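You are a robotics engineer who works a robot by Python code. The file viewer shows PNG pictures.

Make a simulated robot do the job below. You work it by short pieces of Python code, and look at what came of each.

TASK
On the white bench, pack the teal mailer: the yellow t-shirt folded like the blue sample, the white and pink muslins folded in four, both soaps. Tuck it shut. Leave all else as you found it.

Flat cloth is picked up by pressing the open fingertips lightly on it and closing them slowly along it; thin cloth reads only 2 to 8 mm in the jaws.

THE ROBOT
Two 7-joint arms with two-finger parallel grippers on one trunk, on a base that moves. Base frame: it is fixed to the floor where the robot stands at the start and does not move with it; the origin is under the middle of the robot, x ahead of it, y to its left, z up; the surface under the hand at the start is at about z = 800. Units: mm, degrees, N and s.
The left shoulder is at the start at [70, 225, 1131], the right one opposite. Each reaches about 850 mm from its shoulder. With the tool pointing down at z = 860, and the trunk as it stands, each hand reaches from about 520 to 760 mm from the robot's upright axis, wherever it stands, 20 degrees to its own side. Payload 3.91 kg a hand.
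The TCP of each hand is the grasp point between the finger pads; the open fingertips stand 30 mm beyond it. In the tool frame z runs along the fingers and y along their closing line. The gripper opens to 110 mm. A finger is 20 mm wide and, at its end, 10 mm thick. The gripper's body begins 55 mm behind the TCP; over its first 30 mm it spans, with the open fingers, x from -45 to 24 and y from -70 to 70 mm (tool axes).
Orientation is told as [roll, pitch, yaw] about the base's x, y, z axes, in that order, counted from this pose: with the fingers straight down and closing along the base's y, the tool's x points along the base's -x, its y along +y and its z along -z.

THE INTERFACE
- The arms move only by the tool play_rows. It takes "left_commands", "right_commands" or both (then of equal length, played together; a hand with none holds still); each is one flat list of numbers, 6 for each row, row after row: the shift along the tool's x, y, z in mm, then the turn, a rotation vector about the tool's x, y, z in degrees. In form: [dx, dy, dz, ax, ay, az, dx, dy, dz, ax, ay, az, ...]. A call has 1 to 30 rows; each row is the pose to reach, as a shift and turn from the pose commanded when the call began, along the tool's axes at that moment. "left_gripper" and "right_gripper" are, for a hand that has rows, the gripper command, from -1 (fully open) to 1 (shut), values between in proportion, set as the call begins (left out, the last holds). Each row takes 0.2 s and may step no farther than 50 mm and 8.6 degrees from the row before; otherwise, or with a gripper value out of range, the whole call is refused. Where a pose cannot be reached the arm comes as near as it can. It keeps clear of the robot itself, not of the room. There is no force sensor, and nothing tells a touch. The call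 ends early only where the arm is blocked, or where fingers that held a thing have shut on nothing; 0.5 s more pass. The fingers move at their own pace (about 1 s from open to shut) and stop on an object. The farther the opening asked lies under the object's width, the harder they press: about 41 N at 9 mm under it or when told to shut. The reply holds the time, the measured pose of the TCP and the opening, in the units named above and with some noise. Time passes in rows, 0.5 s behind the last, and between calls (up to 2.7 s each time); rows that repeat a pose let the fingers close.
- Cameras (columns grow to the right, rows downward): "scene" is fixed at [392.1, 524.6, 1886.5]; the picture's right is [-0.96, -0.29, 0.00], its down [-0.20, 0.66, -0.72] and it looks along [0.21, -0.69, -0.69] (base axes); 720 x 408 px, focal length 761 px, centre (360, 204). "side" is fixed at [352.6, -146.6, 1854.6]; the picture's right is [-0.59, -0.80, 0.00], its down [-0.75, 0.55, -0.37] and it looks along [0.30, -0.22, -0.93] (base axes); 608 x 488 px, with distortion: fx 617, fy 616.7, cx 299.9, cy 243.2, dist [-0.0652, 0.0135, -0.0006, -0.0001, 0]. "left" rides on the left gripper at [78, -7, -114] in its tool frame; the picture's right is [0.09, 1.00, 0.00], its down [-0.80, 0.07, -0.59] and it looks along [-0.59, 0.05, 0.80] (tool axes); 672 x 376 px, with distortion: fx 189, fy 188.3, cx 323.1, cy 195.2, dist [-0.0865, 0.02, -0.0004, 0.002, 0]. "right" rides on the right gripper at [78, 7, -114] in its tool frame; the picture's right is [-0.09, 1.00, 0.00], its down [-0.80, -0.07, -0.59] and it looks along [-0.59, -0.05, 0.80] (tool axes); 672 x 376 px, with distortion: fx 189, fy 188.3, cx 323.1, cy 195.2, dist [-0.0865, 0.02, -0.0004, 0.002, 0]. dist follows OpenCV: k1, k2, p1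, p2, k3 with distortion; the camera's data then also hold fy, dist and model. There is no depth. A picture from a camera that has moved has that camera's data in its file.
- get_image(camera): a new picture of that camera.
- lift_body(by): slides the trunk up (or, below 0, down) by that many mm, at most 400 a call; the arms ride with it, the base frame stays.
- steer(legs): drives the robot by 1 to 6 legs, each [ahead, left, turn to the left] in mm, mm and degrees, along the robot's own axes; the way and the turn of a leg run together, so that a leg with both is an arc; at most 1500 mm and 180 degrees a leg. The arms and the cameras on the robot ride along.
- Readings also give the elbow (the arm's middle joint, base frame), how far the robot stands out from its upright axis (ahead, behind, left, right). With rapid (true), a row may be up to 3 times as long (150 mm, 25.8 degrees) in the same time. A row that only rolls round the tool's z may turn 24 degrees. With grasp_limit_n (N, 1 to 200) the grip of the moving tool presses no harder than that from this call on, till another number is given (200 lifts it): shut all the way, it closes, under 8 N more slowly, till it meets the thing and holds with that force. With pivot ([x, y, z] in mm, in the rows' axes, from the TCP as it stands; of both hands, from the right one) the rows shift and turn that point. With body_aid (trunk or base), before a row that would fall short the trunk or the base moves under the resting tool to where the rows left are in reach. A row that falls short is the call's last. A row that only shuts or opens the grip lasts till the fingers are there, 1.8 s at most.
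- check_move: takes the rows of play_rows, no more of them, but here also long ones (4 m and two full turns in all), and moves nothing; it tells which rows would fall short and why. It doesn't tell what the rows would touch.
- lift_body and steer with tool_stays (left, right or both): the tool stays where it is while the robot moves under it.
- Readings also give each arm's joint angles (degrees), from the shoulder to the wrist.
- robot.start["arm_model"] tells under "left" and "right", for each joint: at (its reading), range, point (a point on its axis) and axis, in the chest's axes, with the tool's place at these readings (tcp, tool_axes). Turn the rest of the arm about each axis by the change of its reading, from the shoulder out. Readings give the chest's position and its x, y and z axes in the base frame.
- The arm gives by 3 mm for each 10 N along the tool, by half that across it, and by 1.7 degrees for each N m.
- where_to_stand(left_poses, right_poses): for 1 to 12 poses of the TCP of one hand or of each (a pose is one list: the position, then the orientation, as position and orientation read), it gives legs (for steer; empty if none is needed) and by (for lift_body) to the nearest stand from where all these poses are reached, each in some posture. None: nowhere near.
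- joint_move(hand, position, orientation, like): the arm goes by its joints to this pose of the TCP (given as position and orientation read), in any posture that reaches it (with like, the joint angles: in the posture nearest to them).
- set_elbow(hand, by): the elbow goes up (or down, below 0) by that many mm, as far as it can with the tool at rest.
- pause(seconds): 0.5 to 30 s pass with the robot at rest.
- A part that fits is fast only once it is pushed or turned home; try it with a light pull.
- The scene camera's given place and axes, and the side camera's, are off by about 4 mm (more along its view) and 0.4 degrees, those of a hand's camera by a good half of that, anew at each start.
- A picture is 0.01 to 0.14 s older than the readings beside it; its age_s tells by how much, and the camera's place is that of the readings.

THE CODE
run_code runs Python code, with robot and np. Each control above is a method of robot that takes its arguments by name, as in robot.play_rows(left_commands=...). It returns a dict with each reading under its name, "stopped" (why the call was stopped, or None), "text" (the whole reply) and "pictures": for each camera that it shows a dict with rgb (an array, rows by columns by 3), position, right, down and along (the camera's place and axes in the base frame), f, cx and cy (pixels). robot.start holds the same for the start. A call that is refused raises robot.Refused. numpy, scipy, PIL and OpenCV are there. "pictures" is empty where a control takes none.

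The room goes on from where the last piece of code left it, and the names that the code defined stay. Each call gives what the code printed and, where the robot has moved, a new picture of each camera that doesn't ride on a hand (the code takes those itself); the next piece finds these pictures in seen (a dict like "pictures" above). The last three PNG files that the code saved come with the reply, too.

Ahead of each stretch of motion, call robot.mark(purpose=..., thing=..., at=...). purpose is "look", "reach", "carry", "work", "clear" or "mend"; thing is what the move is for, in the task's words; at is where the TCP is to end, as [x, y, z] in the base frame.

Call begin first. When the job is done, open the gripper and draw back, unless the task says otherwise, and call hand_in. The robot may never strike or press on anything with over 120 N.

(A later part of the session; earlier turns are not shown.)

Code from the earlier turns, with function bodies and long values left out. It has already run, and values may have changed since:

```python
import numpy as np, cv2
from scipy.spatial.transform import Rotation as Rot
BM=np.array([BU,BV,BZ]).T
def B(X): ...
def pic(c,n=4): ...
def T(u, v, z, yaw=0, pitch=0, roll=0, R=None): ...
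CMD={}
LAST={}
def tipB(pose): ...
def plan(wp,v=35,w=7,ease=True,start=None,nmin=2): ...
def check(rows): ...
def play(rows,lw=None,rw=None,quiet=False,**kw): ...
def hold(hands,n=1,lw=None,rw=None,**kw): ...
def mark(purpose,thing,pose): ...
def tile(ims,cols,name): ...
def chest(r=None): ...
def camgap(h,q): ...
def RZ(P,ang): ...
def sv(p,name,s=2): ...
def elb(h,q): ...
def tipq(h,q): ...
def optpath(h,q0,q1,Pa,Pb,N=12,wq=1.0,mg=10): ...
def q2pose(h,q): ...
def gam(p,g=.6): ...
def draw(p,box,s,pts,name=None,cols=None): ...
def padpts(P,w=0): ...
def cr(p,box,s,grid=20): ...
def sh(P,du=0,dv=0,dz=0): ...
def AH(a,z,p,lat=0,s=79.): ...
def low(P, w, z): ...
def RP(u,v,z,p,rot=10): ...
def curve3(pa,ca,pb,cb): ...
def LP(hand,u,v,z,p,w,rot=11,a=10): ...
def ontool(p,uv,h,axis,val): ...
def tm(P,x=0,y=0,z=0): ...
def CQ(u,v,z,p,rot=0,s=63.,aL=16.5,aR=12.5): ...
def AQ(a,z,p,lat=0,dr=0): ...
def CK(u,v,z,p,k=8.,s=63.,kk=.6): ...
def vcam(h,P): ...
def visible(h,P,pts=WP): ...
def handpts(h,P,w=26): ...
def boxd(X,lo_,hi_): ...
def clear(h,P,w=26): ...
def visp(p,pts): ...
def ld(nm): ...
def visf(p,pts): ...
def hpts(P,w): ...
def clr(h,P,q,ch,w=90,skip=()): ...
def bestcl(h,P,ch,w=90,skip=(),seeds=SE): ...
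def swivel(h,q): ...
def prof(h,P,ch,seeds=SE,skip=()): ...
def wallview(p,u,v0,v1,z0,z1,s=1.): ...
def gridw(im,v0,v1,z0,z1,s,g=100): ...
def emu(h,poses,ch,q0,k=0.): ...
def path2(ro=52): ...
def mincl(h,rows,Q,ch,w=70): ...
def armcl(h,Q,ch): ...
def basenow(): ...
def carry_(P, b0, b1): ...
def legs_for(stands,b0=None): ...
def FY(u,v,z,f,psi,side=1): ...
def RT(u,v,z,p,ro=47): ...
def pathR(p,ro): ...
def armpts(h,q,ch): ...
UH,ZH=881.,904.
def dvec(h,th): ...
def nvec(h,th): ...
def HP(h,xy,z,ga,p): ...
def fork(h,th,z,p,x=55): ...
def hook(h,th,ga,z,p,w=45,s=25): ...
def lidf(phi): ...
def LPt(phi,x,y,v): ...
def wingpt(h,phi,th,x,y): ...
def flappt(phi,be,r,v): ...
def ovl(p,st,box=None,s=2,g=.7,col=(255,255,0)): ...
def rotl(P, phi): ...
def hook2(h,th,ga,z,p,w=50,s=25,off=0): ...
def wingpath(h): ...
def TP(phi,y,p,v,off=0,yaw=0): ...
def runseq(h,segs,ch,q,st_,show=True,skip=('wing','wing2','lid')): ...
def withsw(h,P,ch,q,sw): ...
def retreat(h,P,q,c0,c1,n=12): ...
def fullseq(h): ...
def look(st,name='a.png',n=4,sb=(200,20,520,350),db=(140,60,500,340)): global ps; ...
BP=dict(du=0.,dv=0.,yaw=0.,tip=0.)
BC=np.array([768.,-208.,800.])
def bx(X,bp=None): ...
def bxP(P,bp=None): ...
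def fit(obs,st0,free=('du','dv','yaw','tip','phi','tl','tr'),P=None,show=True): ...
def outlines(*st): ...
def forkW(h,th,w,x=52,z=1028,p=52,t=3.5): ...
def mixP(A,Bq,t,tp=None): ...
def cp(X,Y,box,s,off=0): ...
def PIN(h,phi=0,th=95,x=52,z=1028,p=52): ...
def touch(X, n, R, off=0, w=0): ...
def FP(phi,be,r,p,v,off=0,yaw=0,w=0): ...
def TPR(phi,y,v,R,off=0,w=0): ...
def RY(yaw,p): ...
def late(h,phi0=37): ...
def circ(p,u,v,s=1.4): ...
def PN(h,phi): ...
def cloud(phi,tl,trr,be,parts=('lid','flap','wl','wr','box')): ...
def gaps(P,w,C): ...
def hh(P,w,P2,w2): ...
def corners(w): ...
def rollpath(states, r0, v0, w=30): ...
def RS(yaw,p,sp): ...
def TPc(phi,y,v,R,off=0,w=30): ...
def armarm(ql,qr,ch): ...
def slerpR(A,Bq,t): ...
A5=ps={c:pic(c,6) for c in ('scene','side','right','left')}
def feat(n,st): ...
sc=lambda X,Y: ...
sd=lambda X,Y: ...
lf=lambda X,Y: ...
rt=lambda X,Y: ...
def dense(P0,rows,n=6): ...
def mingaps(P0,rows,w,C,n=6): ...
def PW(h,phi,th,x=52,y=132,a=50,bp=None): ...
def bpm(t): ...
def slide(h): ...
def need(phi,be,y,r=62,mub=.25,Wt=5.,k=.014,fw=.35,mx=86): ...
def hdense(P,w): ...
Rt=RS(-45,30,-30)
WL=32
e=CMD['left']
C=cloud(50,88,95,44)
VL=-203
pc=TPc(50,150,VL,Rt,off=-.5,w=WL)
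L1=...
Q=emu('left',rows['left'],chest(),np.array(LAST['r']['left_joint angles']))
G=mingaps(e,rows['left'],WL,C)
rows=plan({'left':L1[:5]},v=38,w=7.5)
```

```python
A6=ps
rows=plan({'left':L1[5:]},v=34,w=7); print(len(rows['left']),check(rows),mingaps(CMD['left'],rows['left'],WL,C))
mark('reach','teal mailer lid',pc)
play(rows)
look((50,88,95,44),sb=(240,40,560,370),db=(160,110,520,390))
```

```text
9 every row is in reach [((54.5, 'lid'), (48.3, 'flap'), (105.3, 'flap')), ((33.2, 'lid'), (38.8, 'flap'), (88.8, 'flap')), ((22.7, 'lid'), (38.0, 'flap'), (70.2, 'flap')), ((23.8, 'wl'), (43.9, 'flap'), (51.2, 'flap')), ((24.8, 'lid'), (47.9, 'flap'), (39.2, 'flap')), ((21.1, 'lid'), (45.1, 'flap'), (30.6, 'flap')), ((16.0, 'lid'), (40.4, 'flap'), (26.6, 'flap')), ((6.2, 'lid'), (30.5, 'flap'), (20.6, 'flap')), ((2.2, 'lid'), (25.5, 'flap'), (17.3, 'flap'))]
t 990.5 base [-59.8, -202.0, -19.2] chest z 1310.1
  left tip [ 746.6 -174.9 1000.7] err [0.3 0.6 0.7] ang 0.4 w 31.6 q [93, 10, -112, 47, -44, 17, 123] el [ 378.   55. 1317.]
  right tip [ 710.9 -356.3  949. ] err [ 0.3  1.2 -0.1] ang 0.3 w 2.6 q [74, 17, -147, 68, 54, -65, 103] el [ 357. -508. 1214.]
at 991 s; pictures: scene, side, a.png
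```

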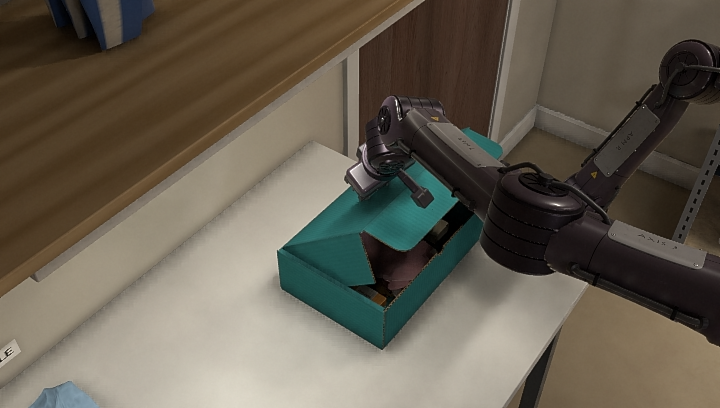

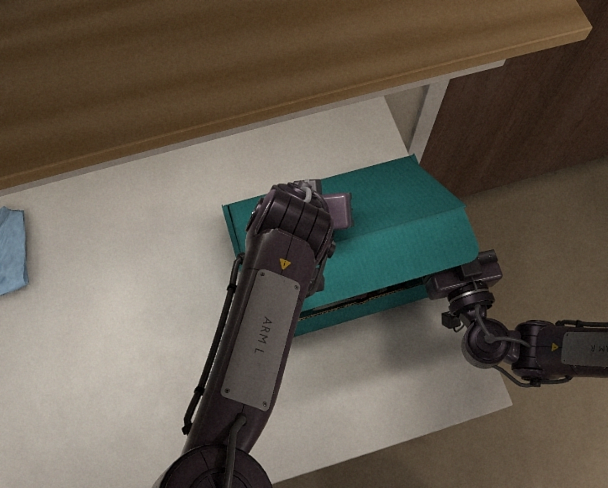

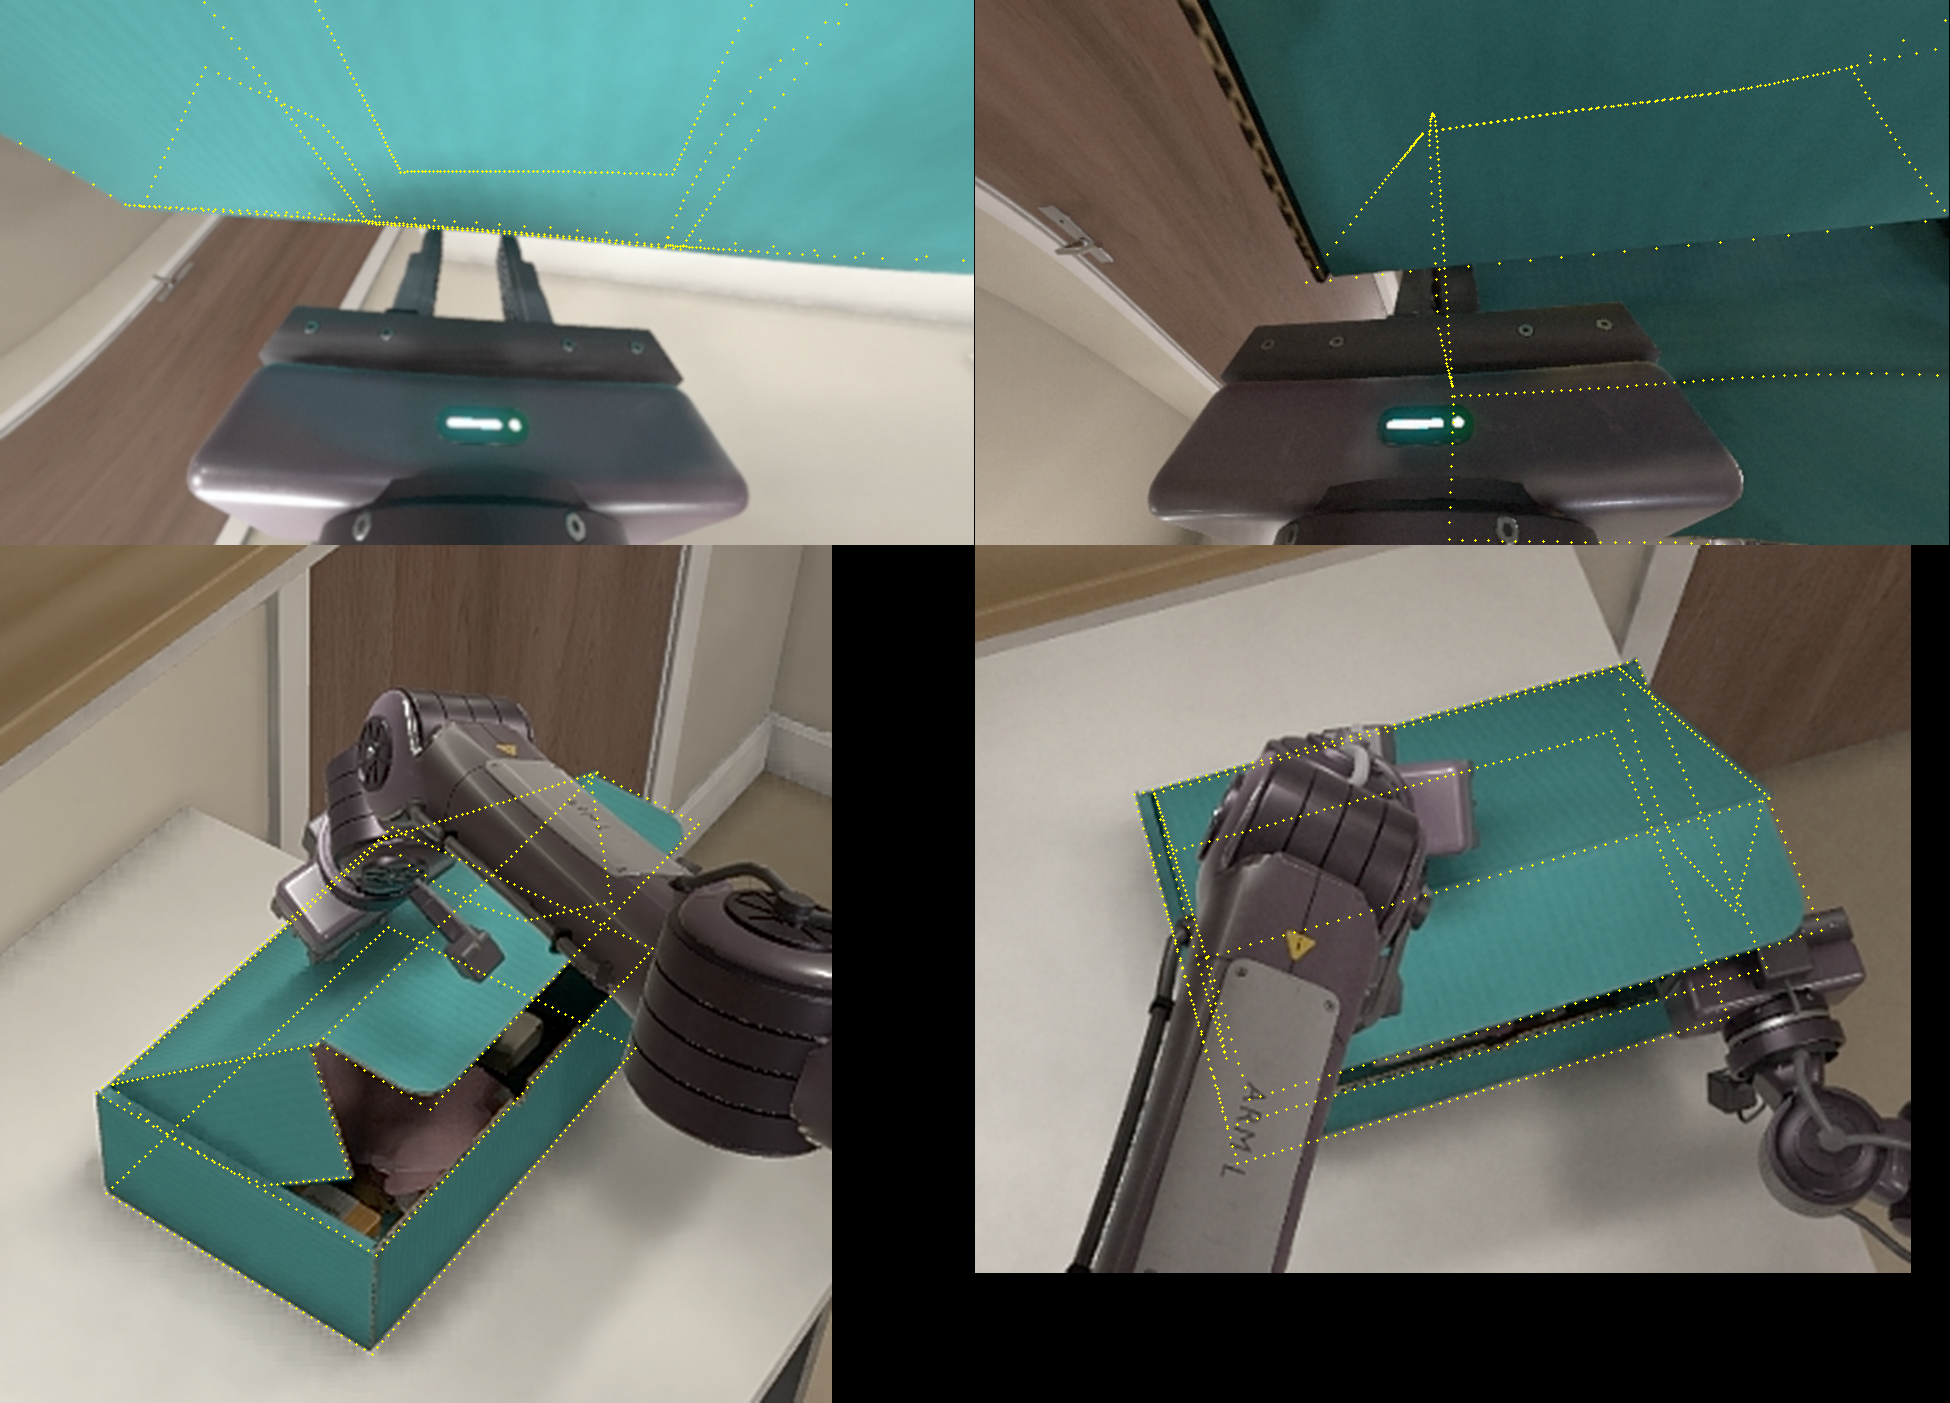

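```python
WR_=32
stC=[(62,44,30,60,0,0),(62,55,30,62,0,0),(62,66,30,65,0,0),(62,77,30,69,0,0),(62,88,30,73,0,0),(62.5,98,30,77,0,0),(63.5,108,30,81,0,0),(65,116,30,84,0,0),(68,116,30,85,0,0),(71,115,30,86,0,0)]
PC,infoC=rollpath(stC,67,-190,w=WR_)
for P,i in zip(PC,infoC): print(i,tipB(P).round().astype(int),hdense(P,WR_)['cam'][:,2].min().round())
er_=CMD['right']; C=cloud(50,88,88,44)
R1=[T(668,-362,952,R=RY(-2,86)),T(622,-365,960,R=RY(5,80)),T(580,-366,972,R=RY(14,73)),T(545,-355,992,R=RY(24,66))]
rows=plan({'right':R1},v=38,w=7.5); print(len(rows['right']),check(rows))
Q=emu('right',rows['right'],chest(),np.array(LAST['r']['right_joint angles'])); G=mingaps(er_,rows['right'],WR_,C)
for P,(q,er),g in list(zip(rows['right'],Q,G)): print(tipB(P).round().astype(int),q.round().astype(int),round(er,1),round(camgap('right',q)),g)
R2=[T(535,-310,1022,R=RY(30,61)),T(545,-235,1032,R=RY(31,59)),sh(PC[0],-6,-14,20),sh(PC[0],0,0,6)]
n=9
rr=plan({'right':R2},v=34,w=7,start={'right':R1[-1]},nmin=n)['right']; n=len(rr)
YT=110
fr=np.array([.06,.22,.45,.68,.87,.97]+[1]*(n-6))
rl=[TPc(50+12*f,150+(YT-150)*f,VL,Rt,off=-.5-1.5*f,w=WL) for f in fr]
Q2=emu('right',rr,chest(),Q[-1][0]); QL=emu('left',rl,chest(),np.array(LAST['r']['left_joint angles']))
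for f,a,b,(q,er),(ql,el) in zip(fr,rl,rr,Q2,QL):
    Cq=cloud(50+12*f,88,88,44); print(tipB(b).round().astype(int),q.round().astype(int),round(er,1),round(camgap('right',q)),gaps(b,WR_,Cq)['fing'],'|',tipB(a).round().astype(int),ql.round().astype(int),round(el,1),gaps(a,WL,Cq)['cam'],hh(a,WL,b,WR_),armarm(ql,q,chest()))
```

```text
(62, 44, 1, [88.0, 67.0, 75.0, 54.0]) [ 576 -181 1001] 978.0
(62, 55, 1, [87.0, 67.0, 71.0, 52.0]) [ 580 -181  989] 961.0
(62, 66, 1, [84.0, 67.0, 67.0, 50.0]) [ 586 -181  978] 942.0
(62, 77, 1, [81.0, 67.0, 63.0, 49.0]) [ 594 -182  969] 921.0
(62, 88, 1, [78.0, 67.0, 59.0, 48.0]) [ 604 -182  961] 903.0
(62.5, 98, 1, [74.0, 67.0, 55.0, 47.0]) [ 613 -182  955] 886.0
(63.5, 108, 1, [70.0, 67.0, 50.0, 47.0]) [ 624 -183  948] 869.0
(65, 116, 3, [67.0, 67.0, 47.0, 47.0]) [ 629 -182  942] 856.0
(68, 116, 3, [65.0, 67.0, 46.0, 47.0]) [ 627 -182  931] 842.0
(71, 115, 3, [64.0, 67.0, 45.0, 47.0]) [ 625 -182  920] 829.0
8 every row is in reach
[ 700 -359  950] [  73   19 -145   70   57  -64   98] 0.2 150 ((6.1, 'wr'), (20.0, 'box'), (34.7, 'box'))
[ 671 -362  952] [  74   23 -145   79   64  -63   87] 0.0 142 ((8.7, 'wr'), (24.2, 'box'), (50.0, 'box'))
[ 638 -364  957] [  76   30 -145   90   66  -58   80] 0.0 140 ((13.5, 'wr'), (33.4, 'flap'), (83.4, 'box'))
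[ 610 -365  963] [  79   37 -145  100   63  -51   77] 0.0 143 ((19.9, 'wr'), (44.7, 'flap'), (119.0, 'box'))
[ 587 -366  969] [  83   45 -145  108   56  -44   76] 0.0 147 ((42.1, 'wr'), (63.3, 'flap'), (150.0, 'box'))
[ 567 -364  978] [  87   52 -145  114   47  -38   77] 0.0 151 ((60.7, 'flap'), (80.6, 'flap'), (176.1, 'box'))
[ 550 -358  988] [  92   58 -145  119   37  -34   77] 0.0 154 ((57.3, 'flap'), (95.0, 'flap'), (186.9, 'flap'))
[ 545 -355  992] [  94   60 -145  121   33  -32   78] 0.0 155 ((56.0, 'flap'), (104.1, 'flap'), (191.4, 'flap'))
[ 542 -348  998] [  96   60 -145  123   29  -32   79] 0.0 156 (47.9, 'flap') | [ 747 -176  997] [  92    9 -113   44  -44   18  122] 0.0 (17.0, 'flap') 195 329
[ 537 -328 1014] [ 101   61 -143  125   20  -32   84] 0.0 159 (35.7, 'flap') | [ 735 -216 1000] [  92    5 -111   45  -45   16  125] 0.0 (28.3, 'flap') 153 277
[ 535 -305 1023] [ 103   58 -141  126   13  -34   89] 0.0 161 (32.9, 'flap') | [ 739 -216  989] [  91    4 -112   43  -44   16  125] 0.0 (27.1, 'flap') 131 252
[ 537 -279 1028] [ 103   53 -137  126    8  -37   95] 0.0 163 (34.1, 'flap') | [ 743 -216  979] [  89    2 -113   39  -43   17  124] 0.0 (25.6, 'flap') 109 226
[ 541 -252 1031] [ 102   47 -134  124    3  -40  101] 0.0 165 (36.3, 'flap') | [ 747 -216  970] [  88    1 -114   36  -42   19  123] 0.0 (24.3, 'flap') 90 201
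[ 548 -227 1031] [ 101   42 -130  122    0  -42  106] 0.0 167 (36.9, 'flap') | [ 749 -216  966] [  88    0 -115   34  -42   20  123] 0.2 (23.5, 'flap') 72 180
[ 564 -205 1025] [  98   37 -128  117   -1  -44  108] 0.0 168 (28.0, 'flap') | [ 750 -216  965] [  87   -1 -115   33  -42   20  123] 0.1 (23.3, 'flap') 50 159
[ 573 -187 1014] [  96   32 -127  113   -1  -44  109] 0.0 168 (14.4, 'flap') | [ 750 -216  965] [  87   -1 -115   33  -42   20  123] 0.1 (23.3, 'flap') 36 148
[ 576 -181 1007] [  95   31 -127  111    0  -44  109] 0.2 168 (7.2, 'flap') | [ 750 -216  965] [  87   -1 -115   33  -42   20  123] 0.1 (23.3, 'flap') 36 147
at 991 s; pictures: scene, side
```

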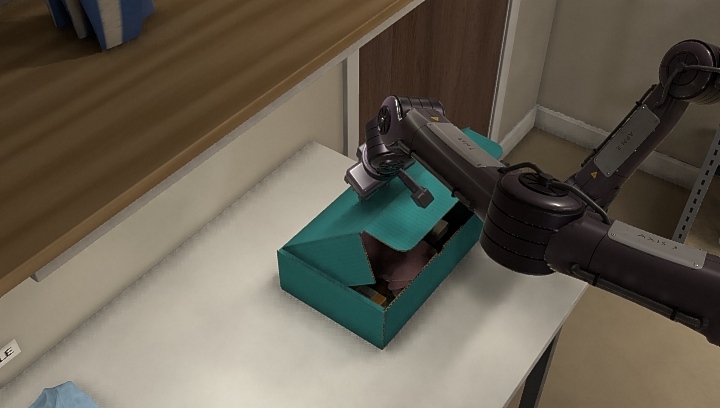

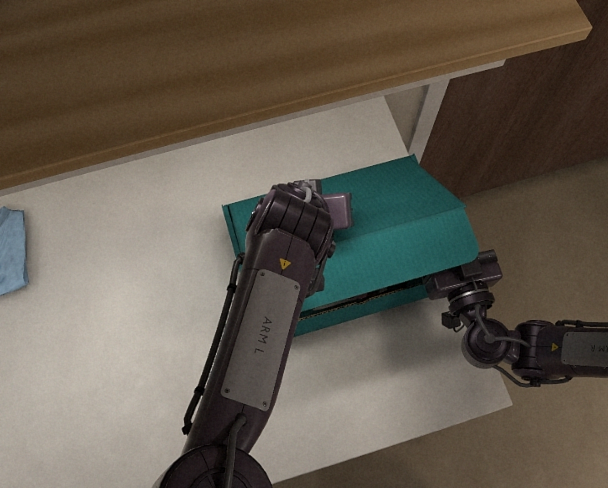

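```python
def TPt(phi,yc,vc,R,off=0,w=32):
    a=np.radians(phi); n=np.array([np.cos(a),0,np.sin(a)]); cs=corners(w)@(BM.T@R).T
    return bxP(T(*(LPt(phi,0,yc,vc)+n*(1.5+off-(cs@n).min())),R=R))
def lidco(X,phi):
    X=Rot.from_euler('z',-BP['yaw'],degrees=True).apply(np.array(X)-[BP['du'],BP['dv'],0]-BC)+BC; ey,en=lidf(phi); dd=X-np.array([UH,0,ZH]); return np.array([dd@en,dd@ey,X[1]])
print('now',lidco(tipB(CMD['left']),50).round(1))
y0=lidco(tipB(CMD['left']),50)[1]; v0=lidco(tipB(CMD['left']),50)[2]
YC,VCn=106,-203
for f in (50,62,71,90):
    Pq=TPt(f,YC,VCn,Rt); print(f,[lidco(tipB(Pq)+c,f).round(1).tolist() for c in corners(32)@(BM.T@Rt).T])
PC,infoC=rollpath(stC,67,-176,w=WR_)
R2=[T(535,-305,1022,R=RY(30,61)),T(545,-225,1032,R=RY(31,59)),sh(PC[0],-6,-14,20),sh(PC[0],0,0,6)]
rr=plan({'right':R2},v=34,w=7,start={'right':R1[-1]},nmin=9)['right']; n=len(rr)
fr=np.array([.06,.22,.45,.68,.87,.97]+[1]*(n-6))
rl=[TPt(50+12*f,y0+(YC-y0)*f,v0+(VCn-v0)*f,Rt,off=-.5-1.5*f) for f in fr]
Q2=emu('right',rr,chest(),Q[-1][0]); QL=emu('left',rl,chest(),np.array(LAST['r']['left_joint angles']))
for f,a,b,(q,er),(ql,el) in zip(fr,rl,rr,Q2,QL):
    Cq=cloud(50+12*f,88,88,44); print(tipB(b).round().astype(int),round(er,1),gaps(b,WR_,Cq)['fing'],'|',tipB(a).round().astype(int),ql.round().astype(int),round(el,1),gaps(a,WL,Cq)['cam'],hh(a,WL,b,WR_))
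```

```text
now [ -10.1  137.3 -184.6]
50 [[-1.7, 101.3, -181.0], [-1.5, 118.7, -221.4], [-19.7, 93.3, -184.6], [-19.5, 110.7, -225.0]]
62 [[-1.5, 103.2, -181.0], [-4.9, 120.3, -221.4], [-17.4, 91.7, -184.6], [-20.8, 108.8, -225.0]]
71 [[-1.5, 104.8, -181.0], [-7.5, 121.1, -221.4], [-15.4, 90.9, -184.6], [-21.5, 107.2, -225.0]]
90 [[-1.5, 108.1, -181.0], [-12.5, 121.6, -221.4], [-10.2, 90.4, -184.6], [-21.2, 103.9, -225.0]]
[ 542 -347  998] 0.0 (47.9, 'flap') | [ 746 -177  997] [  92    8 -113   45  -44   18  122] 0.0 (17.4, 'flap') 194
[ 537 -325 1014] 0.0 (35.6, 'flap') | [ 747 -180  991] [  91    8 -113   43  -43   18  122] 0.1 (17.9, 'flap') 179
[ 535 -300 1023] 0.0 (32.9, 'flap') | [ 749 -184  982] [  90    6 -113   41  -43   19  122] 0.3 (18.6, 'flap') 158
[ 537 -272 1028] 0.0 (34.1, 'flap') | [ 751 -188  973] [  89    4 -114   38  -42   20  122] 0.0 (18.7, 'flap') 130
[ 541 -244 1031] 0.0 (36.4, 'flap') | [ 754 -192  966] [  88    2 -115   35  -41   21  122] 0.0 (18.6, 'flap') 106
[ 548 -217 1032] 0.0 (37.2, 'flap') | [ 755 -193  963] [  87    1 -115   33  -41   21  121] 0.2 (18.7, 'flap') 84
[ 563 -192 1026] 0.0 (28.5, 'flap') | [ 756 -194  962] [  87    1 -115   33  -41   22  121] 0.1 (18.8, 'flap') 59
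[ 573 -173 1014] 0.0 (14.9, 'flap') | [ 756 -194  962] [  87    1 -115   33  -41   22  121] 0.1 (18.8, 'flap') 45
[ 576 -167 1007] 0.2 (7.1, 'flap') | [ 756 -194  962] [  87    1 -115   33  -41   22  121] 0.1 (18.8, 'flap') 42
at 991 s; pictures: none, as the robot has not moved
```

```python
rows=plan({'right':R1},v=38,w=7.5)
mark('clear','teal mailer side flaps',R1[-1])
hold(['right'],1,rw=WR_)
play(rows)
look((50,88,88,44),sb=(240,40,560,370),db=(160,110,520,390))
```

```text
t 991.9 base [-59.9, -202.0, -19.2] chest z 1310.1
  left tip [ 746.  -175.3 1000.5] err [-0.3  0.2  0.5] ang 0.2 w 31.6 q [93, 10, -112, 47, -44, 18, 123] el [ 378.   52. 1317.]
  right tip [ 709.9 -357.9  949.2] err [-0.7 -0.4  0. ] ang 0.3 w 31.6 q [74, 17, -147, 68, 54, -66, 103] el [ 357. -509. 1214.]
t 994.0 base [-59.8, -202.0, -19.2] chest z 1311.8
  left tip [ 746.4 -175.6 1000.3] err [ 0.  -0.1  0.3] ang 0.2 w 31.6 q [92, 10, -112, 46, -44, 18, 122] el [ 379.   51. 1317.]
  right tip [ 543.9 -355.7  992.4] err [-1.1 -0.7  0.4] ang 0.1 w 31.6 q [88, 63, -138, 122, 31, -32, 74] el [ 231. -692. 1291.]
at 994 s; pictures: scene, side, a.png
```

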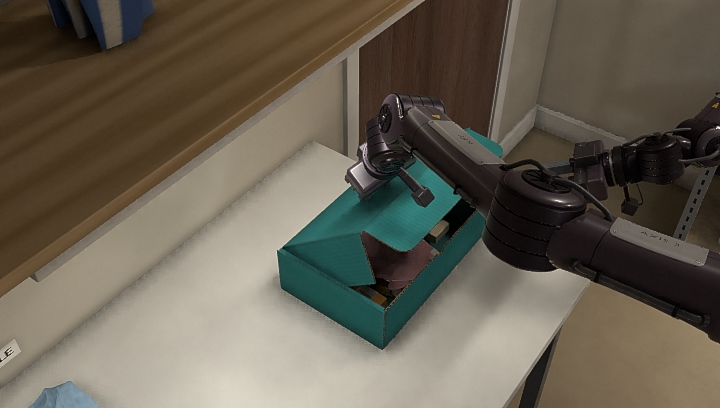

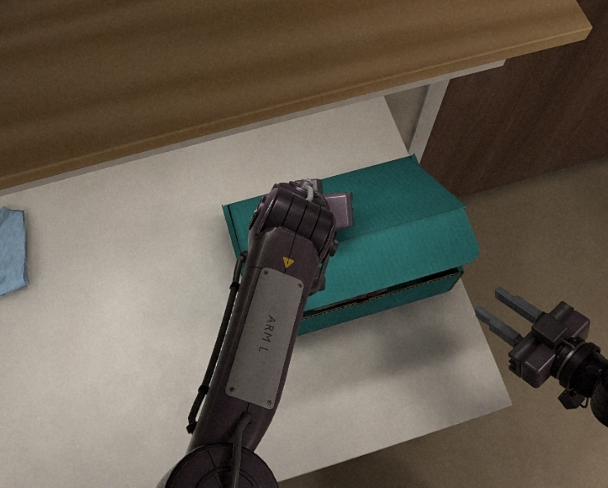

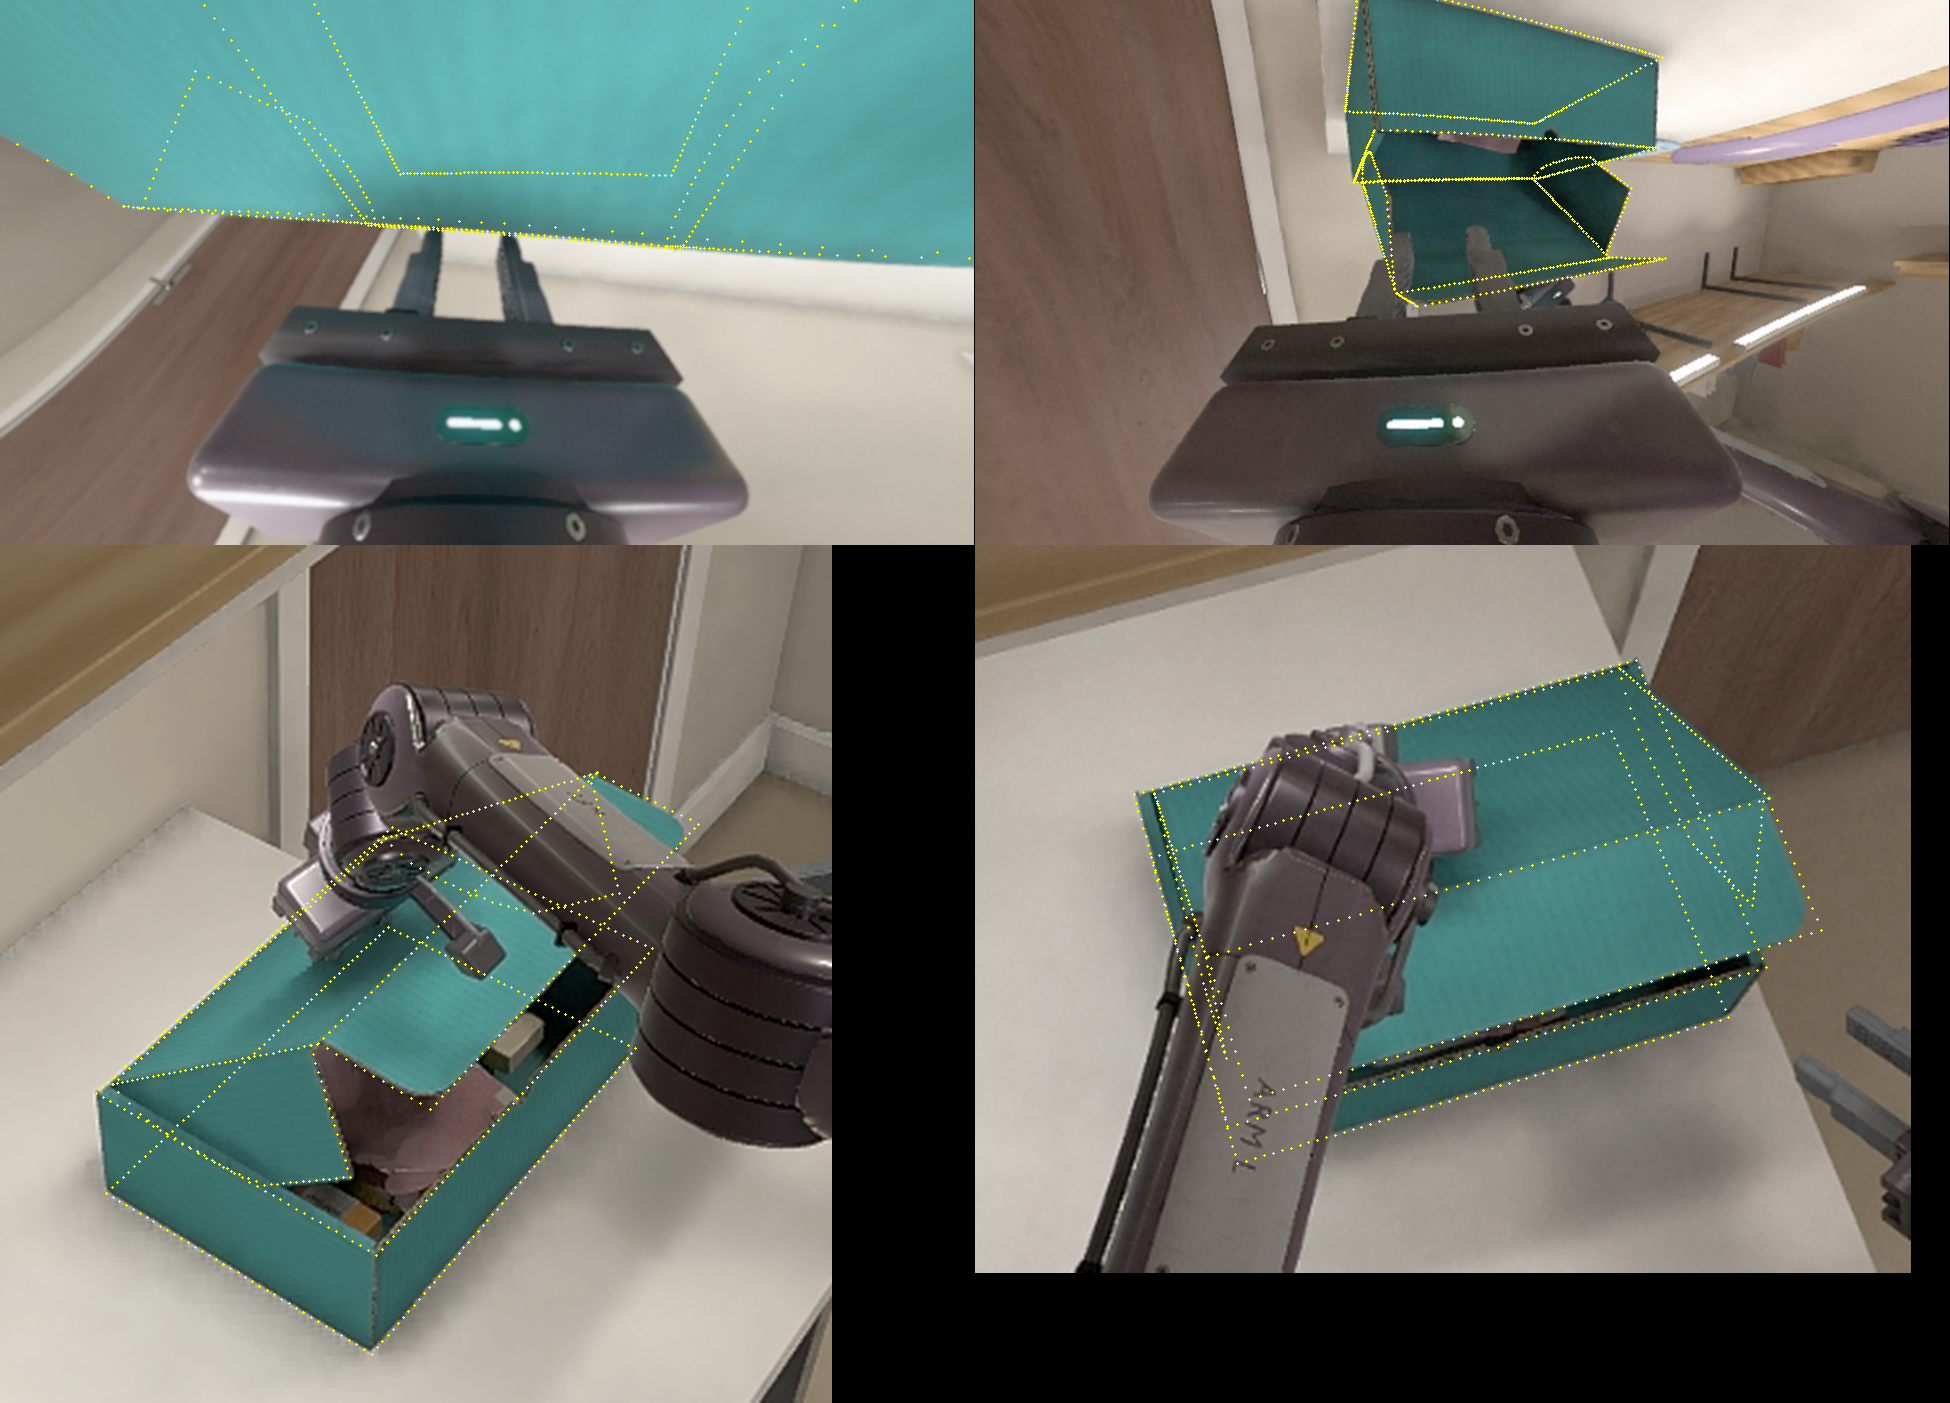

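```python
VCn=-187
PC,infoC=rollpath(stC,67,-160,w=WR_)
R2=[T(535,-300,1022,R=RY(30,61)),T(545,-212,1032,R=RY(31,59)),sh(PC[0],-6,-14,22),sh(PC[0],-1,0,9)]
rr=plan({'right':R2},v=34,w=7,nmin=9)['right']; n=len(rr)
fr=np.array([.06,.22,.45,.68,.87,.97]+[1]*(n-6))
rl=[TPt(50+12*f,y0+(YC-y0)*f,v0+(VCn-v0)*f,Rt,off=-.5-1.5*f) for f in fr]
rows={'left':rl,'right':rr}; print(n,check(rows),min(hh(a,WL,b,WR_) for a,b in zip(rl,rr)))
mark('work','teal mailer lid',rl[-1])
play(rows)
look((62,88,88,44),sb=(240,60,560,390),db=(160,110,520,390))
```

```text
9 every row is in reach 41
t 996.8 base [-59.8, -202.0, -19.2] chest z 1309.4
  left tip [ 756.1 -178.   962.5] err [0.4 0.  0.6] ang 0.2 w 31.6 q [88, 5, -114, 37, -41, 20, 120] el [ 380.   26. 1290.]
  right tip [ 574.3 -151.1 1009.7] err [-0.4 -0.1 -0.1] ang 0.2 w 31.6 q [82, 31, -112, 110, -6, -48, 101] el [ 346. -571. 1266.]
at 997 s; pictures: scene, side, a.png
```

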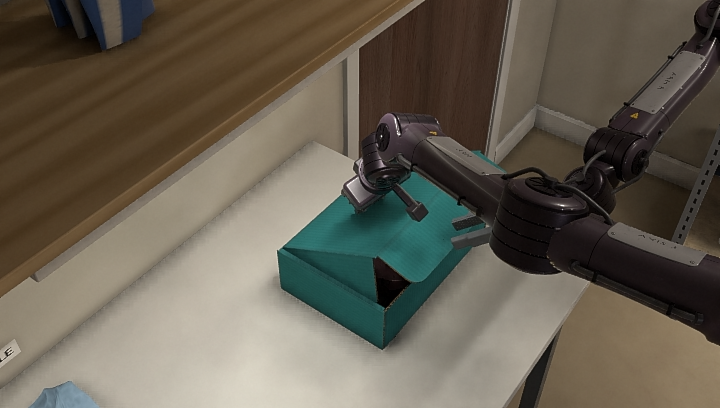

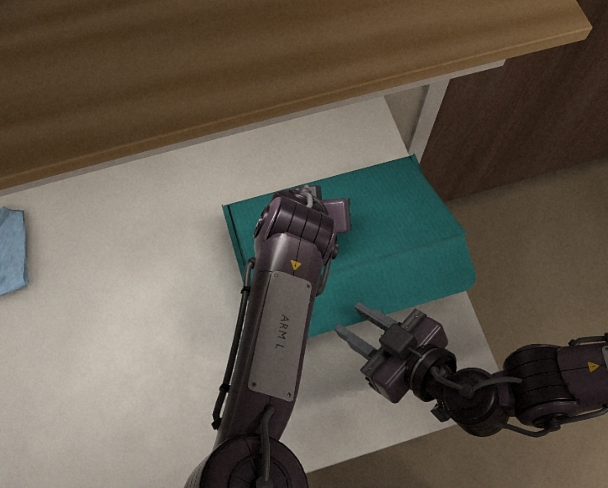

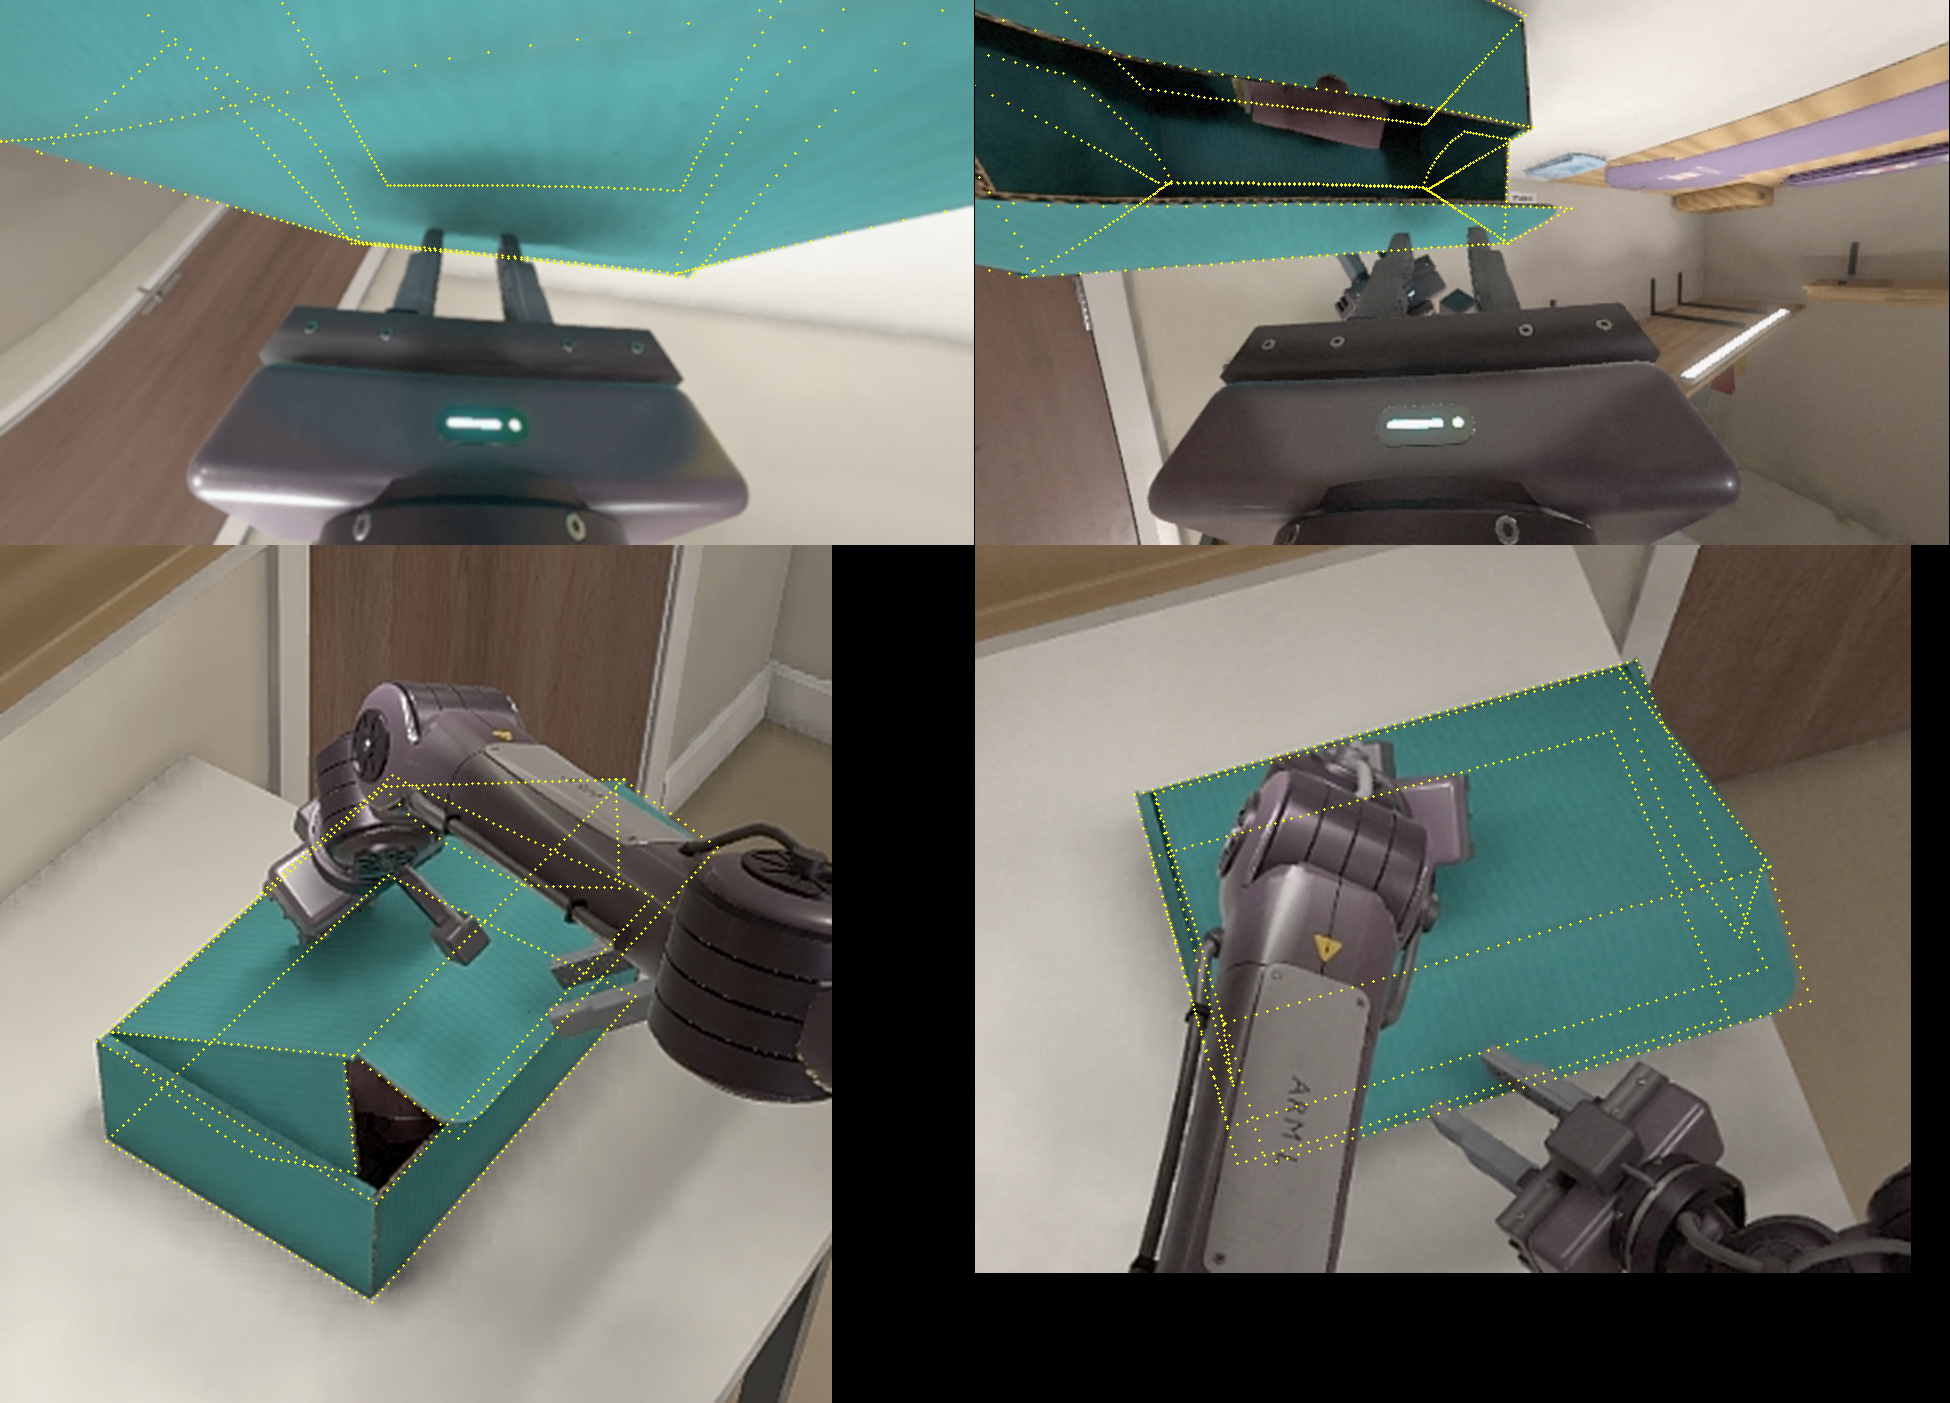

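```python
FL=78.5
stC=[(62.3,46,30,60,0,0),(62.3,56,30,62,0,0),(62.3,66,30,65,0,0),(62.3,76,30,68.5,0,0),(62.3,86,30,72,0,0),(62.5,96,30,76,0,0),(63,105,30,80,0,0),(63.5,111,30,82,0,0)]
offs=[-2,-2.4,-3.4,-4.6,-5.6,-6.1,-6.3,-6.3]
PC,infoC=rollpath(stC,66,-160,w=WR_)
rl=[TPt(s[0]-.3,YC,VCn,Rt,off=o) for s,o in zip(stC,offs)]
rows={'left':rl,'right':PC}; print(check(rows),[tipB(p).round().astype(int).tolist() for p in PC])
mark('work','teal mailer tuck flap',PC[-1])
play(rows)
look((63.5,88,88,107),sb=(240,60,560,390),db=(160,110,520,390))
```

```text
every row is in reach [[577, -151, 997], [581, -151, 987], [587, -151, 977], [594, -152, 969], [602, -152, 962], [612, -152, 956], [621, -153, 951], [626, -152, 948]]
t 998.8 base [-59.9, -202.0, -19.2] chest z 1310.3
  left tip [ 753.7 -177.   959.4] err [1.  1.  3.2] ang 0.4 w 31.6 q [87, 6, -114, 38, -41, 19, 120] el [ 380.   30. 1289.]
  right tip [ 623.4 -152.6  947.3] err [-3.  -0.1 -1. ] ang 0.2 w 31.3 q [66, 20, -126, 82, 48, -33, 75] el [ 341. -519. 1183.]
at 999 s; pictures: scene, side, a.png
```

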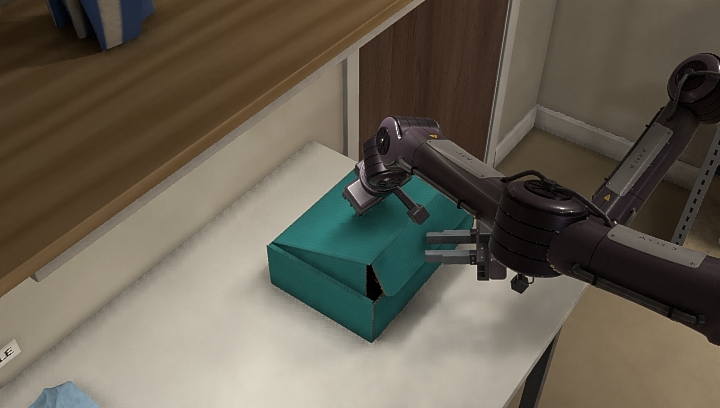

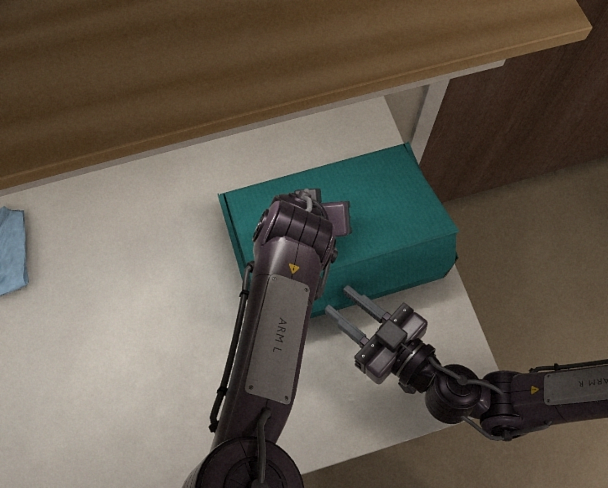

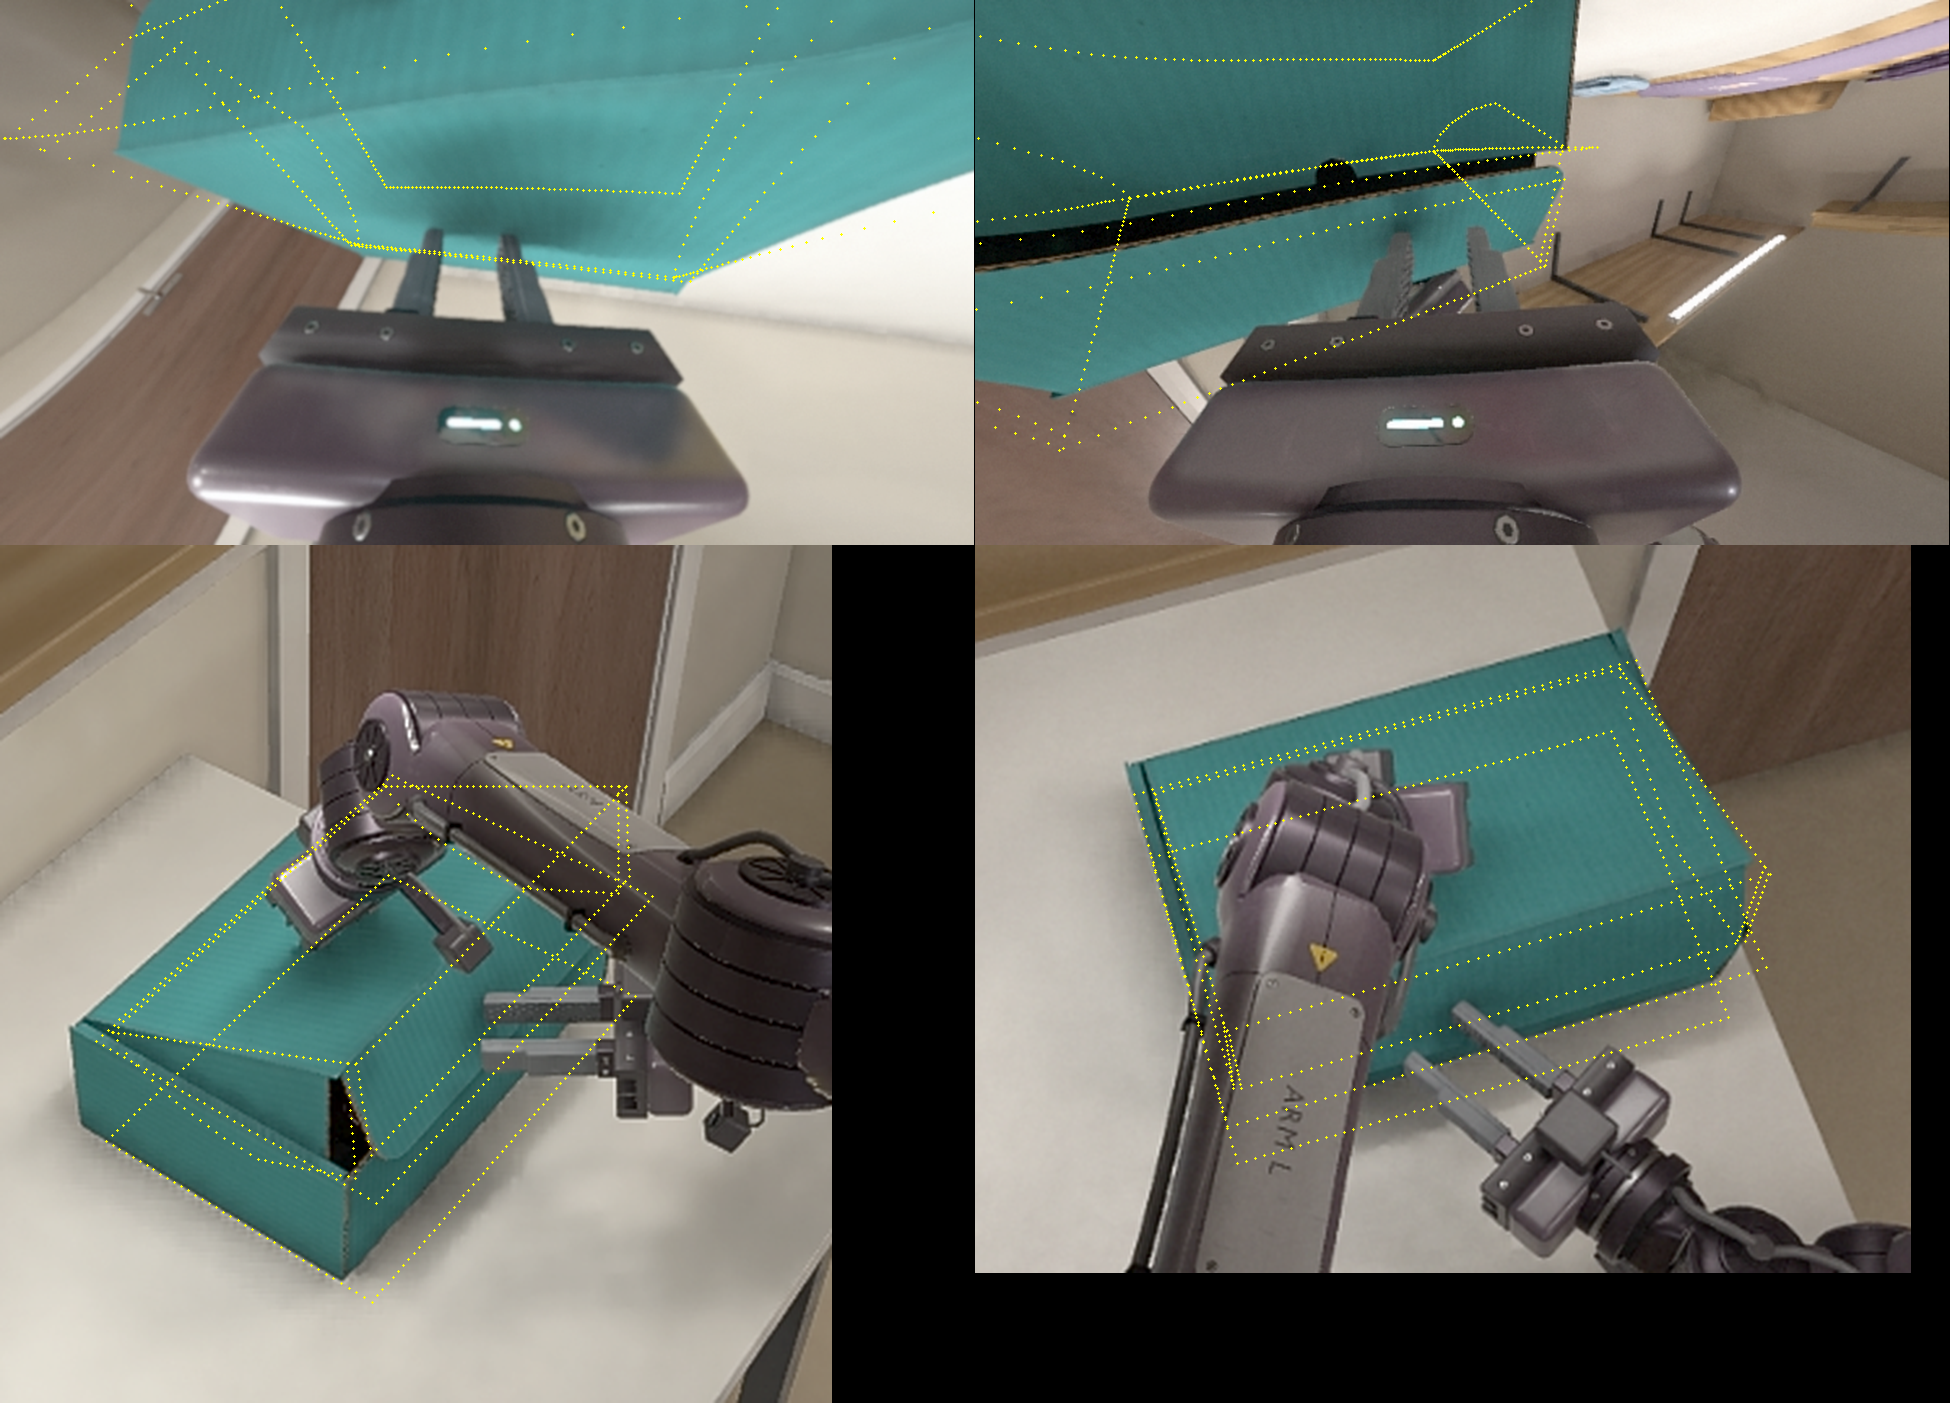

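```python
A7=ps={c:pic(c,6) for c in ('scene','side','right','left')}
tile([cr(gam(ps['scene'],.6),(255,180,455,350),4.8),cr(gam(ps['side'],.6),(210,130,470,330),3.8)],2,'a.png')
tile([cr(gam(ps['left'],.6),(60,0,560,220),1.95),cr(gam(ps['right'],.6),(0,70,440,290),2.25)],2,'b.png')
```

```text
at 999 s; pictures: a.png, b.png
```

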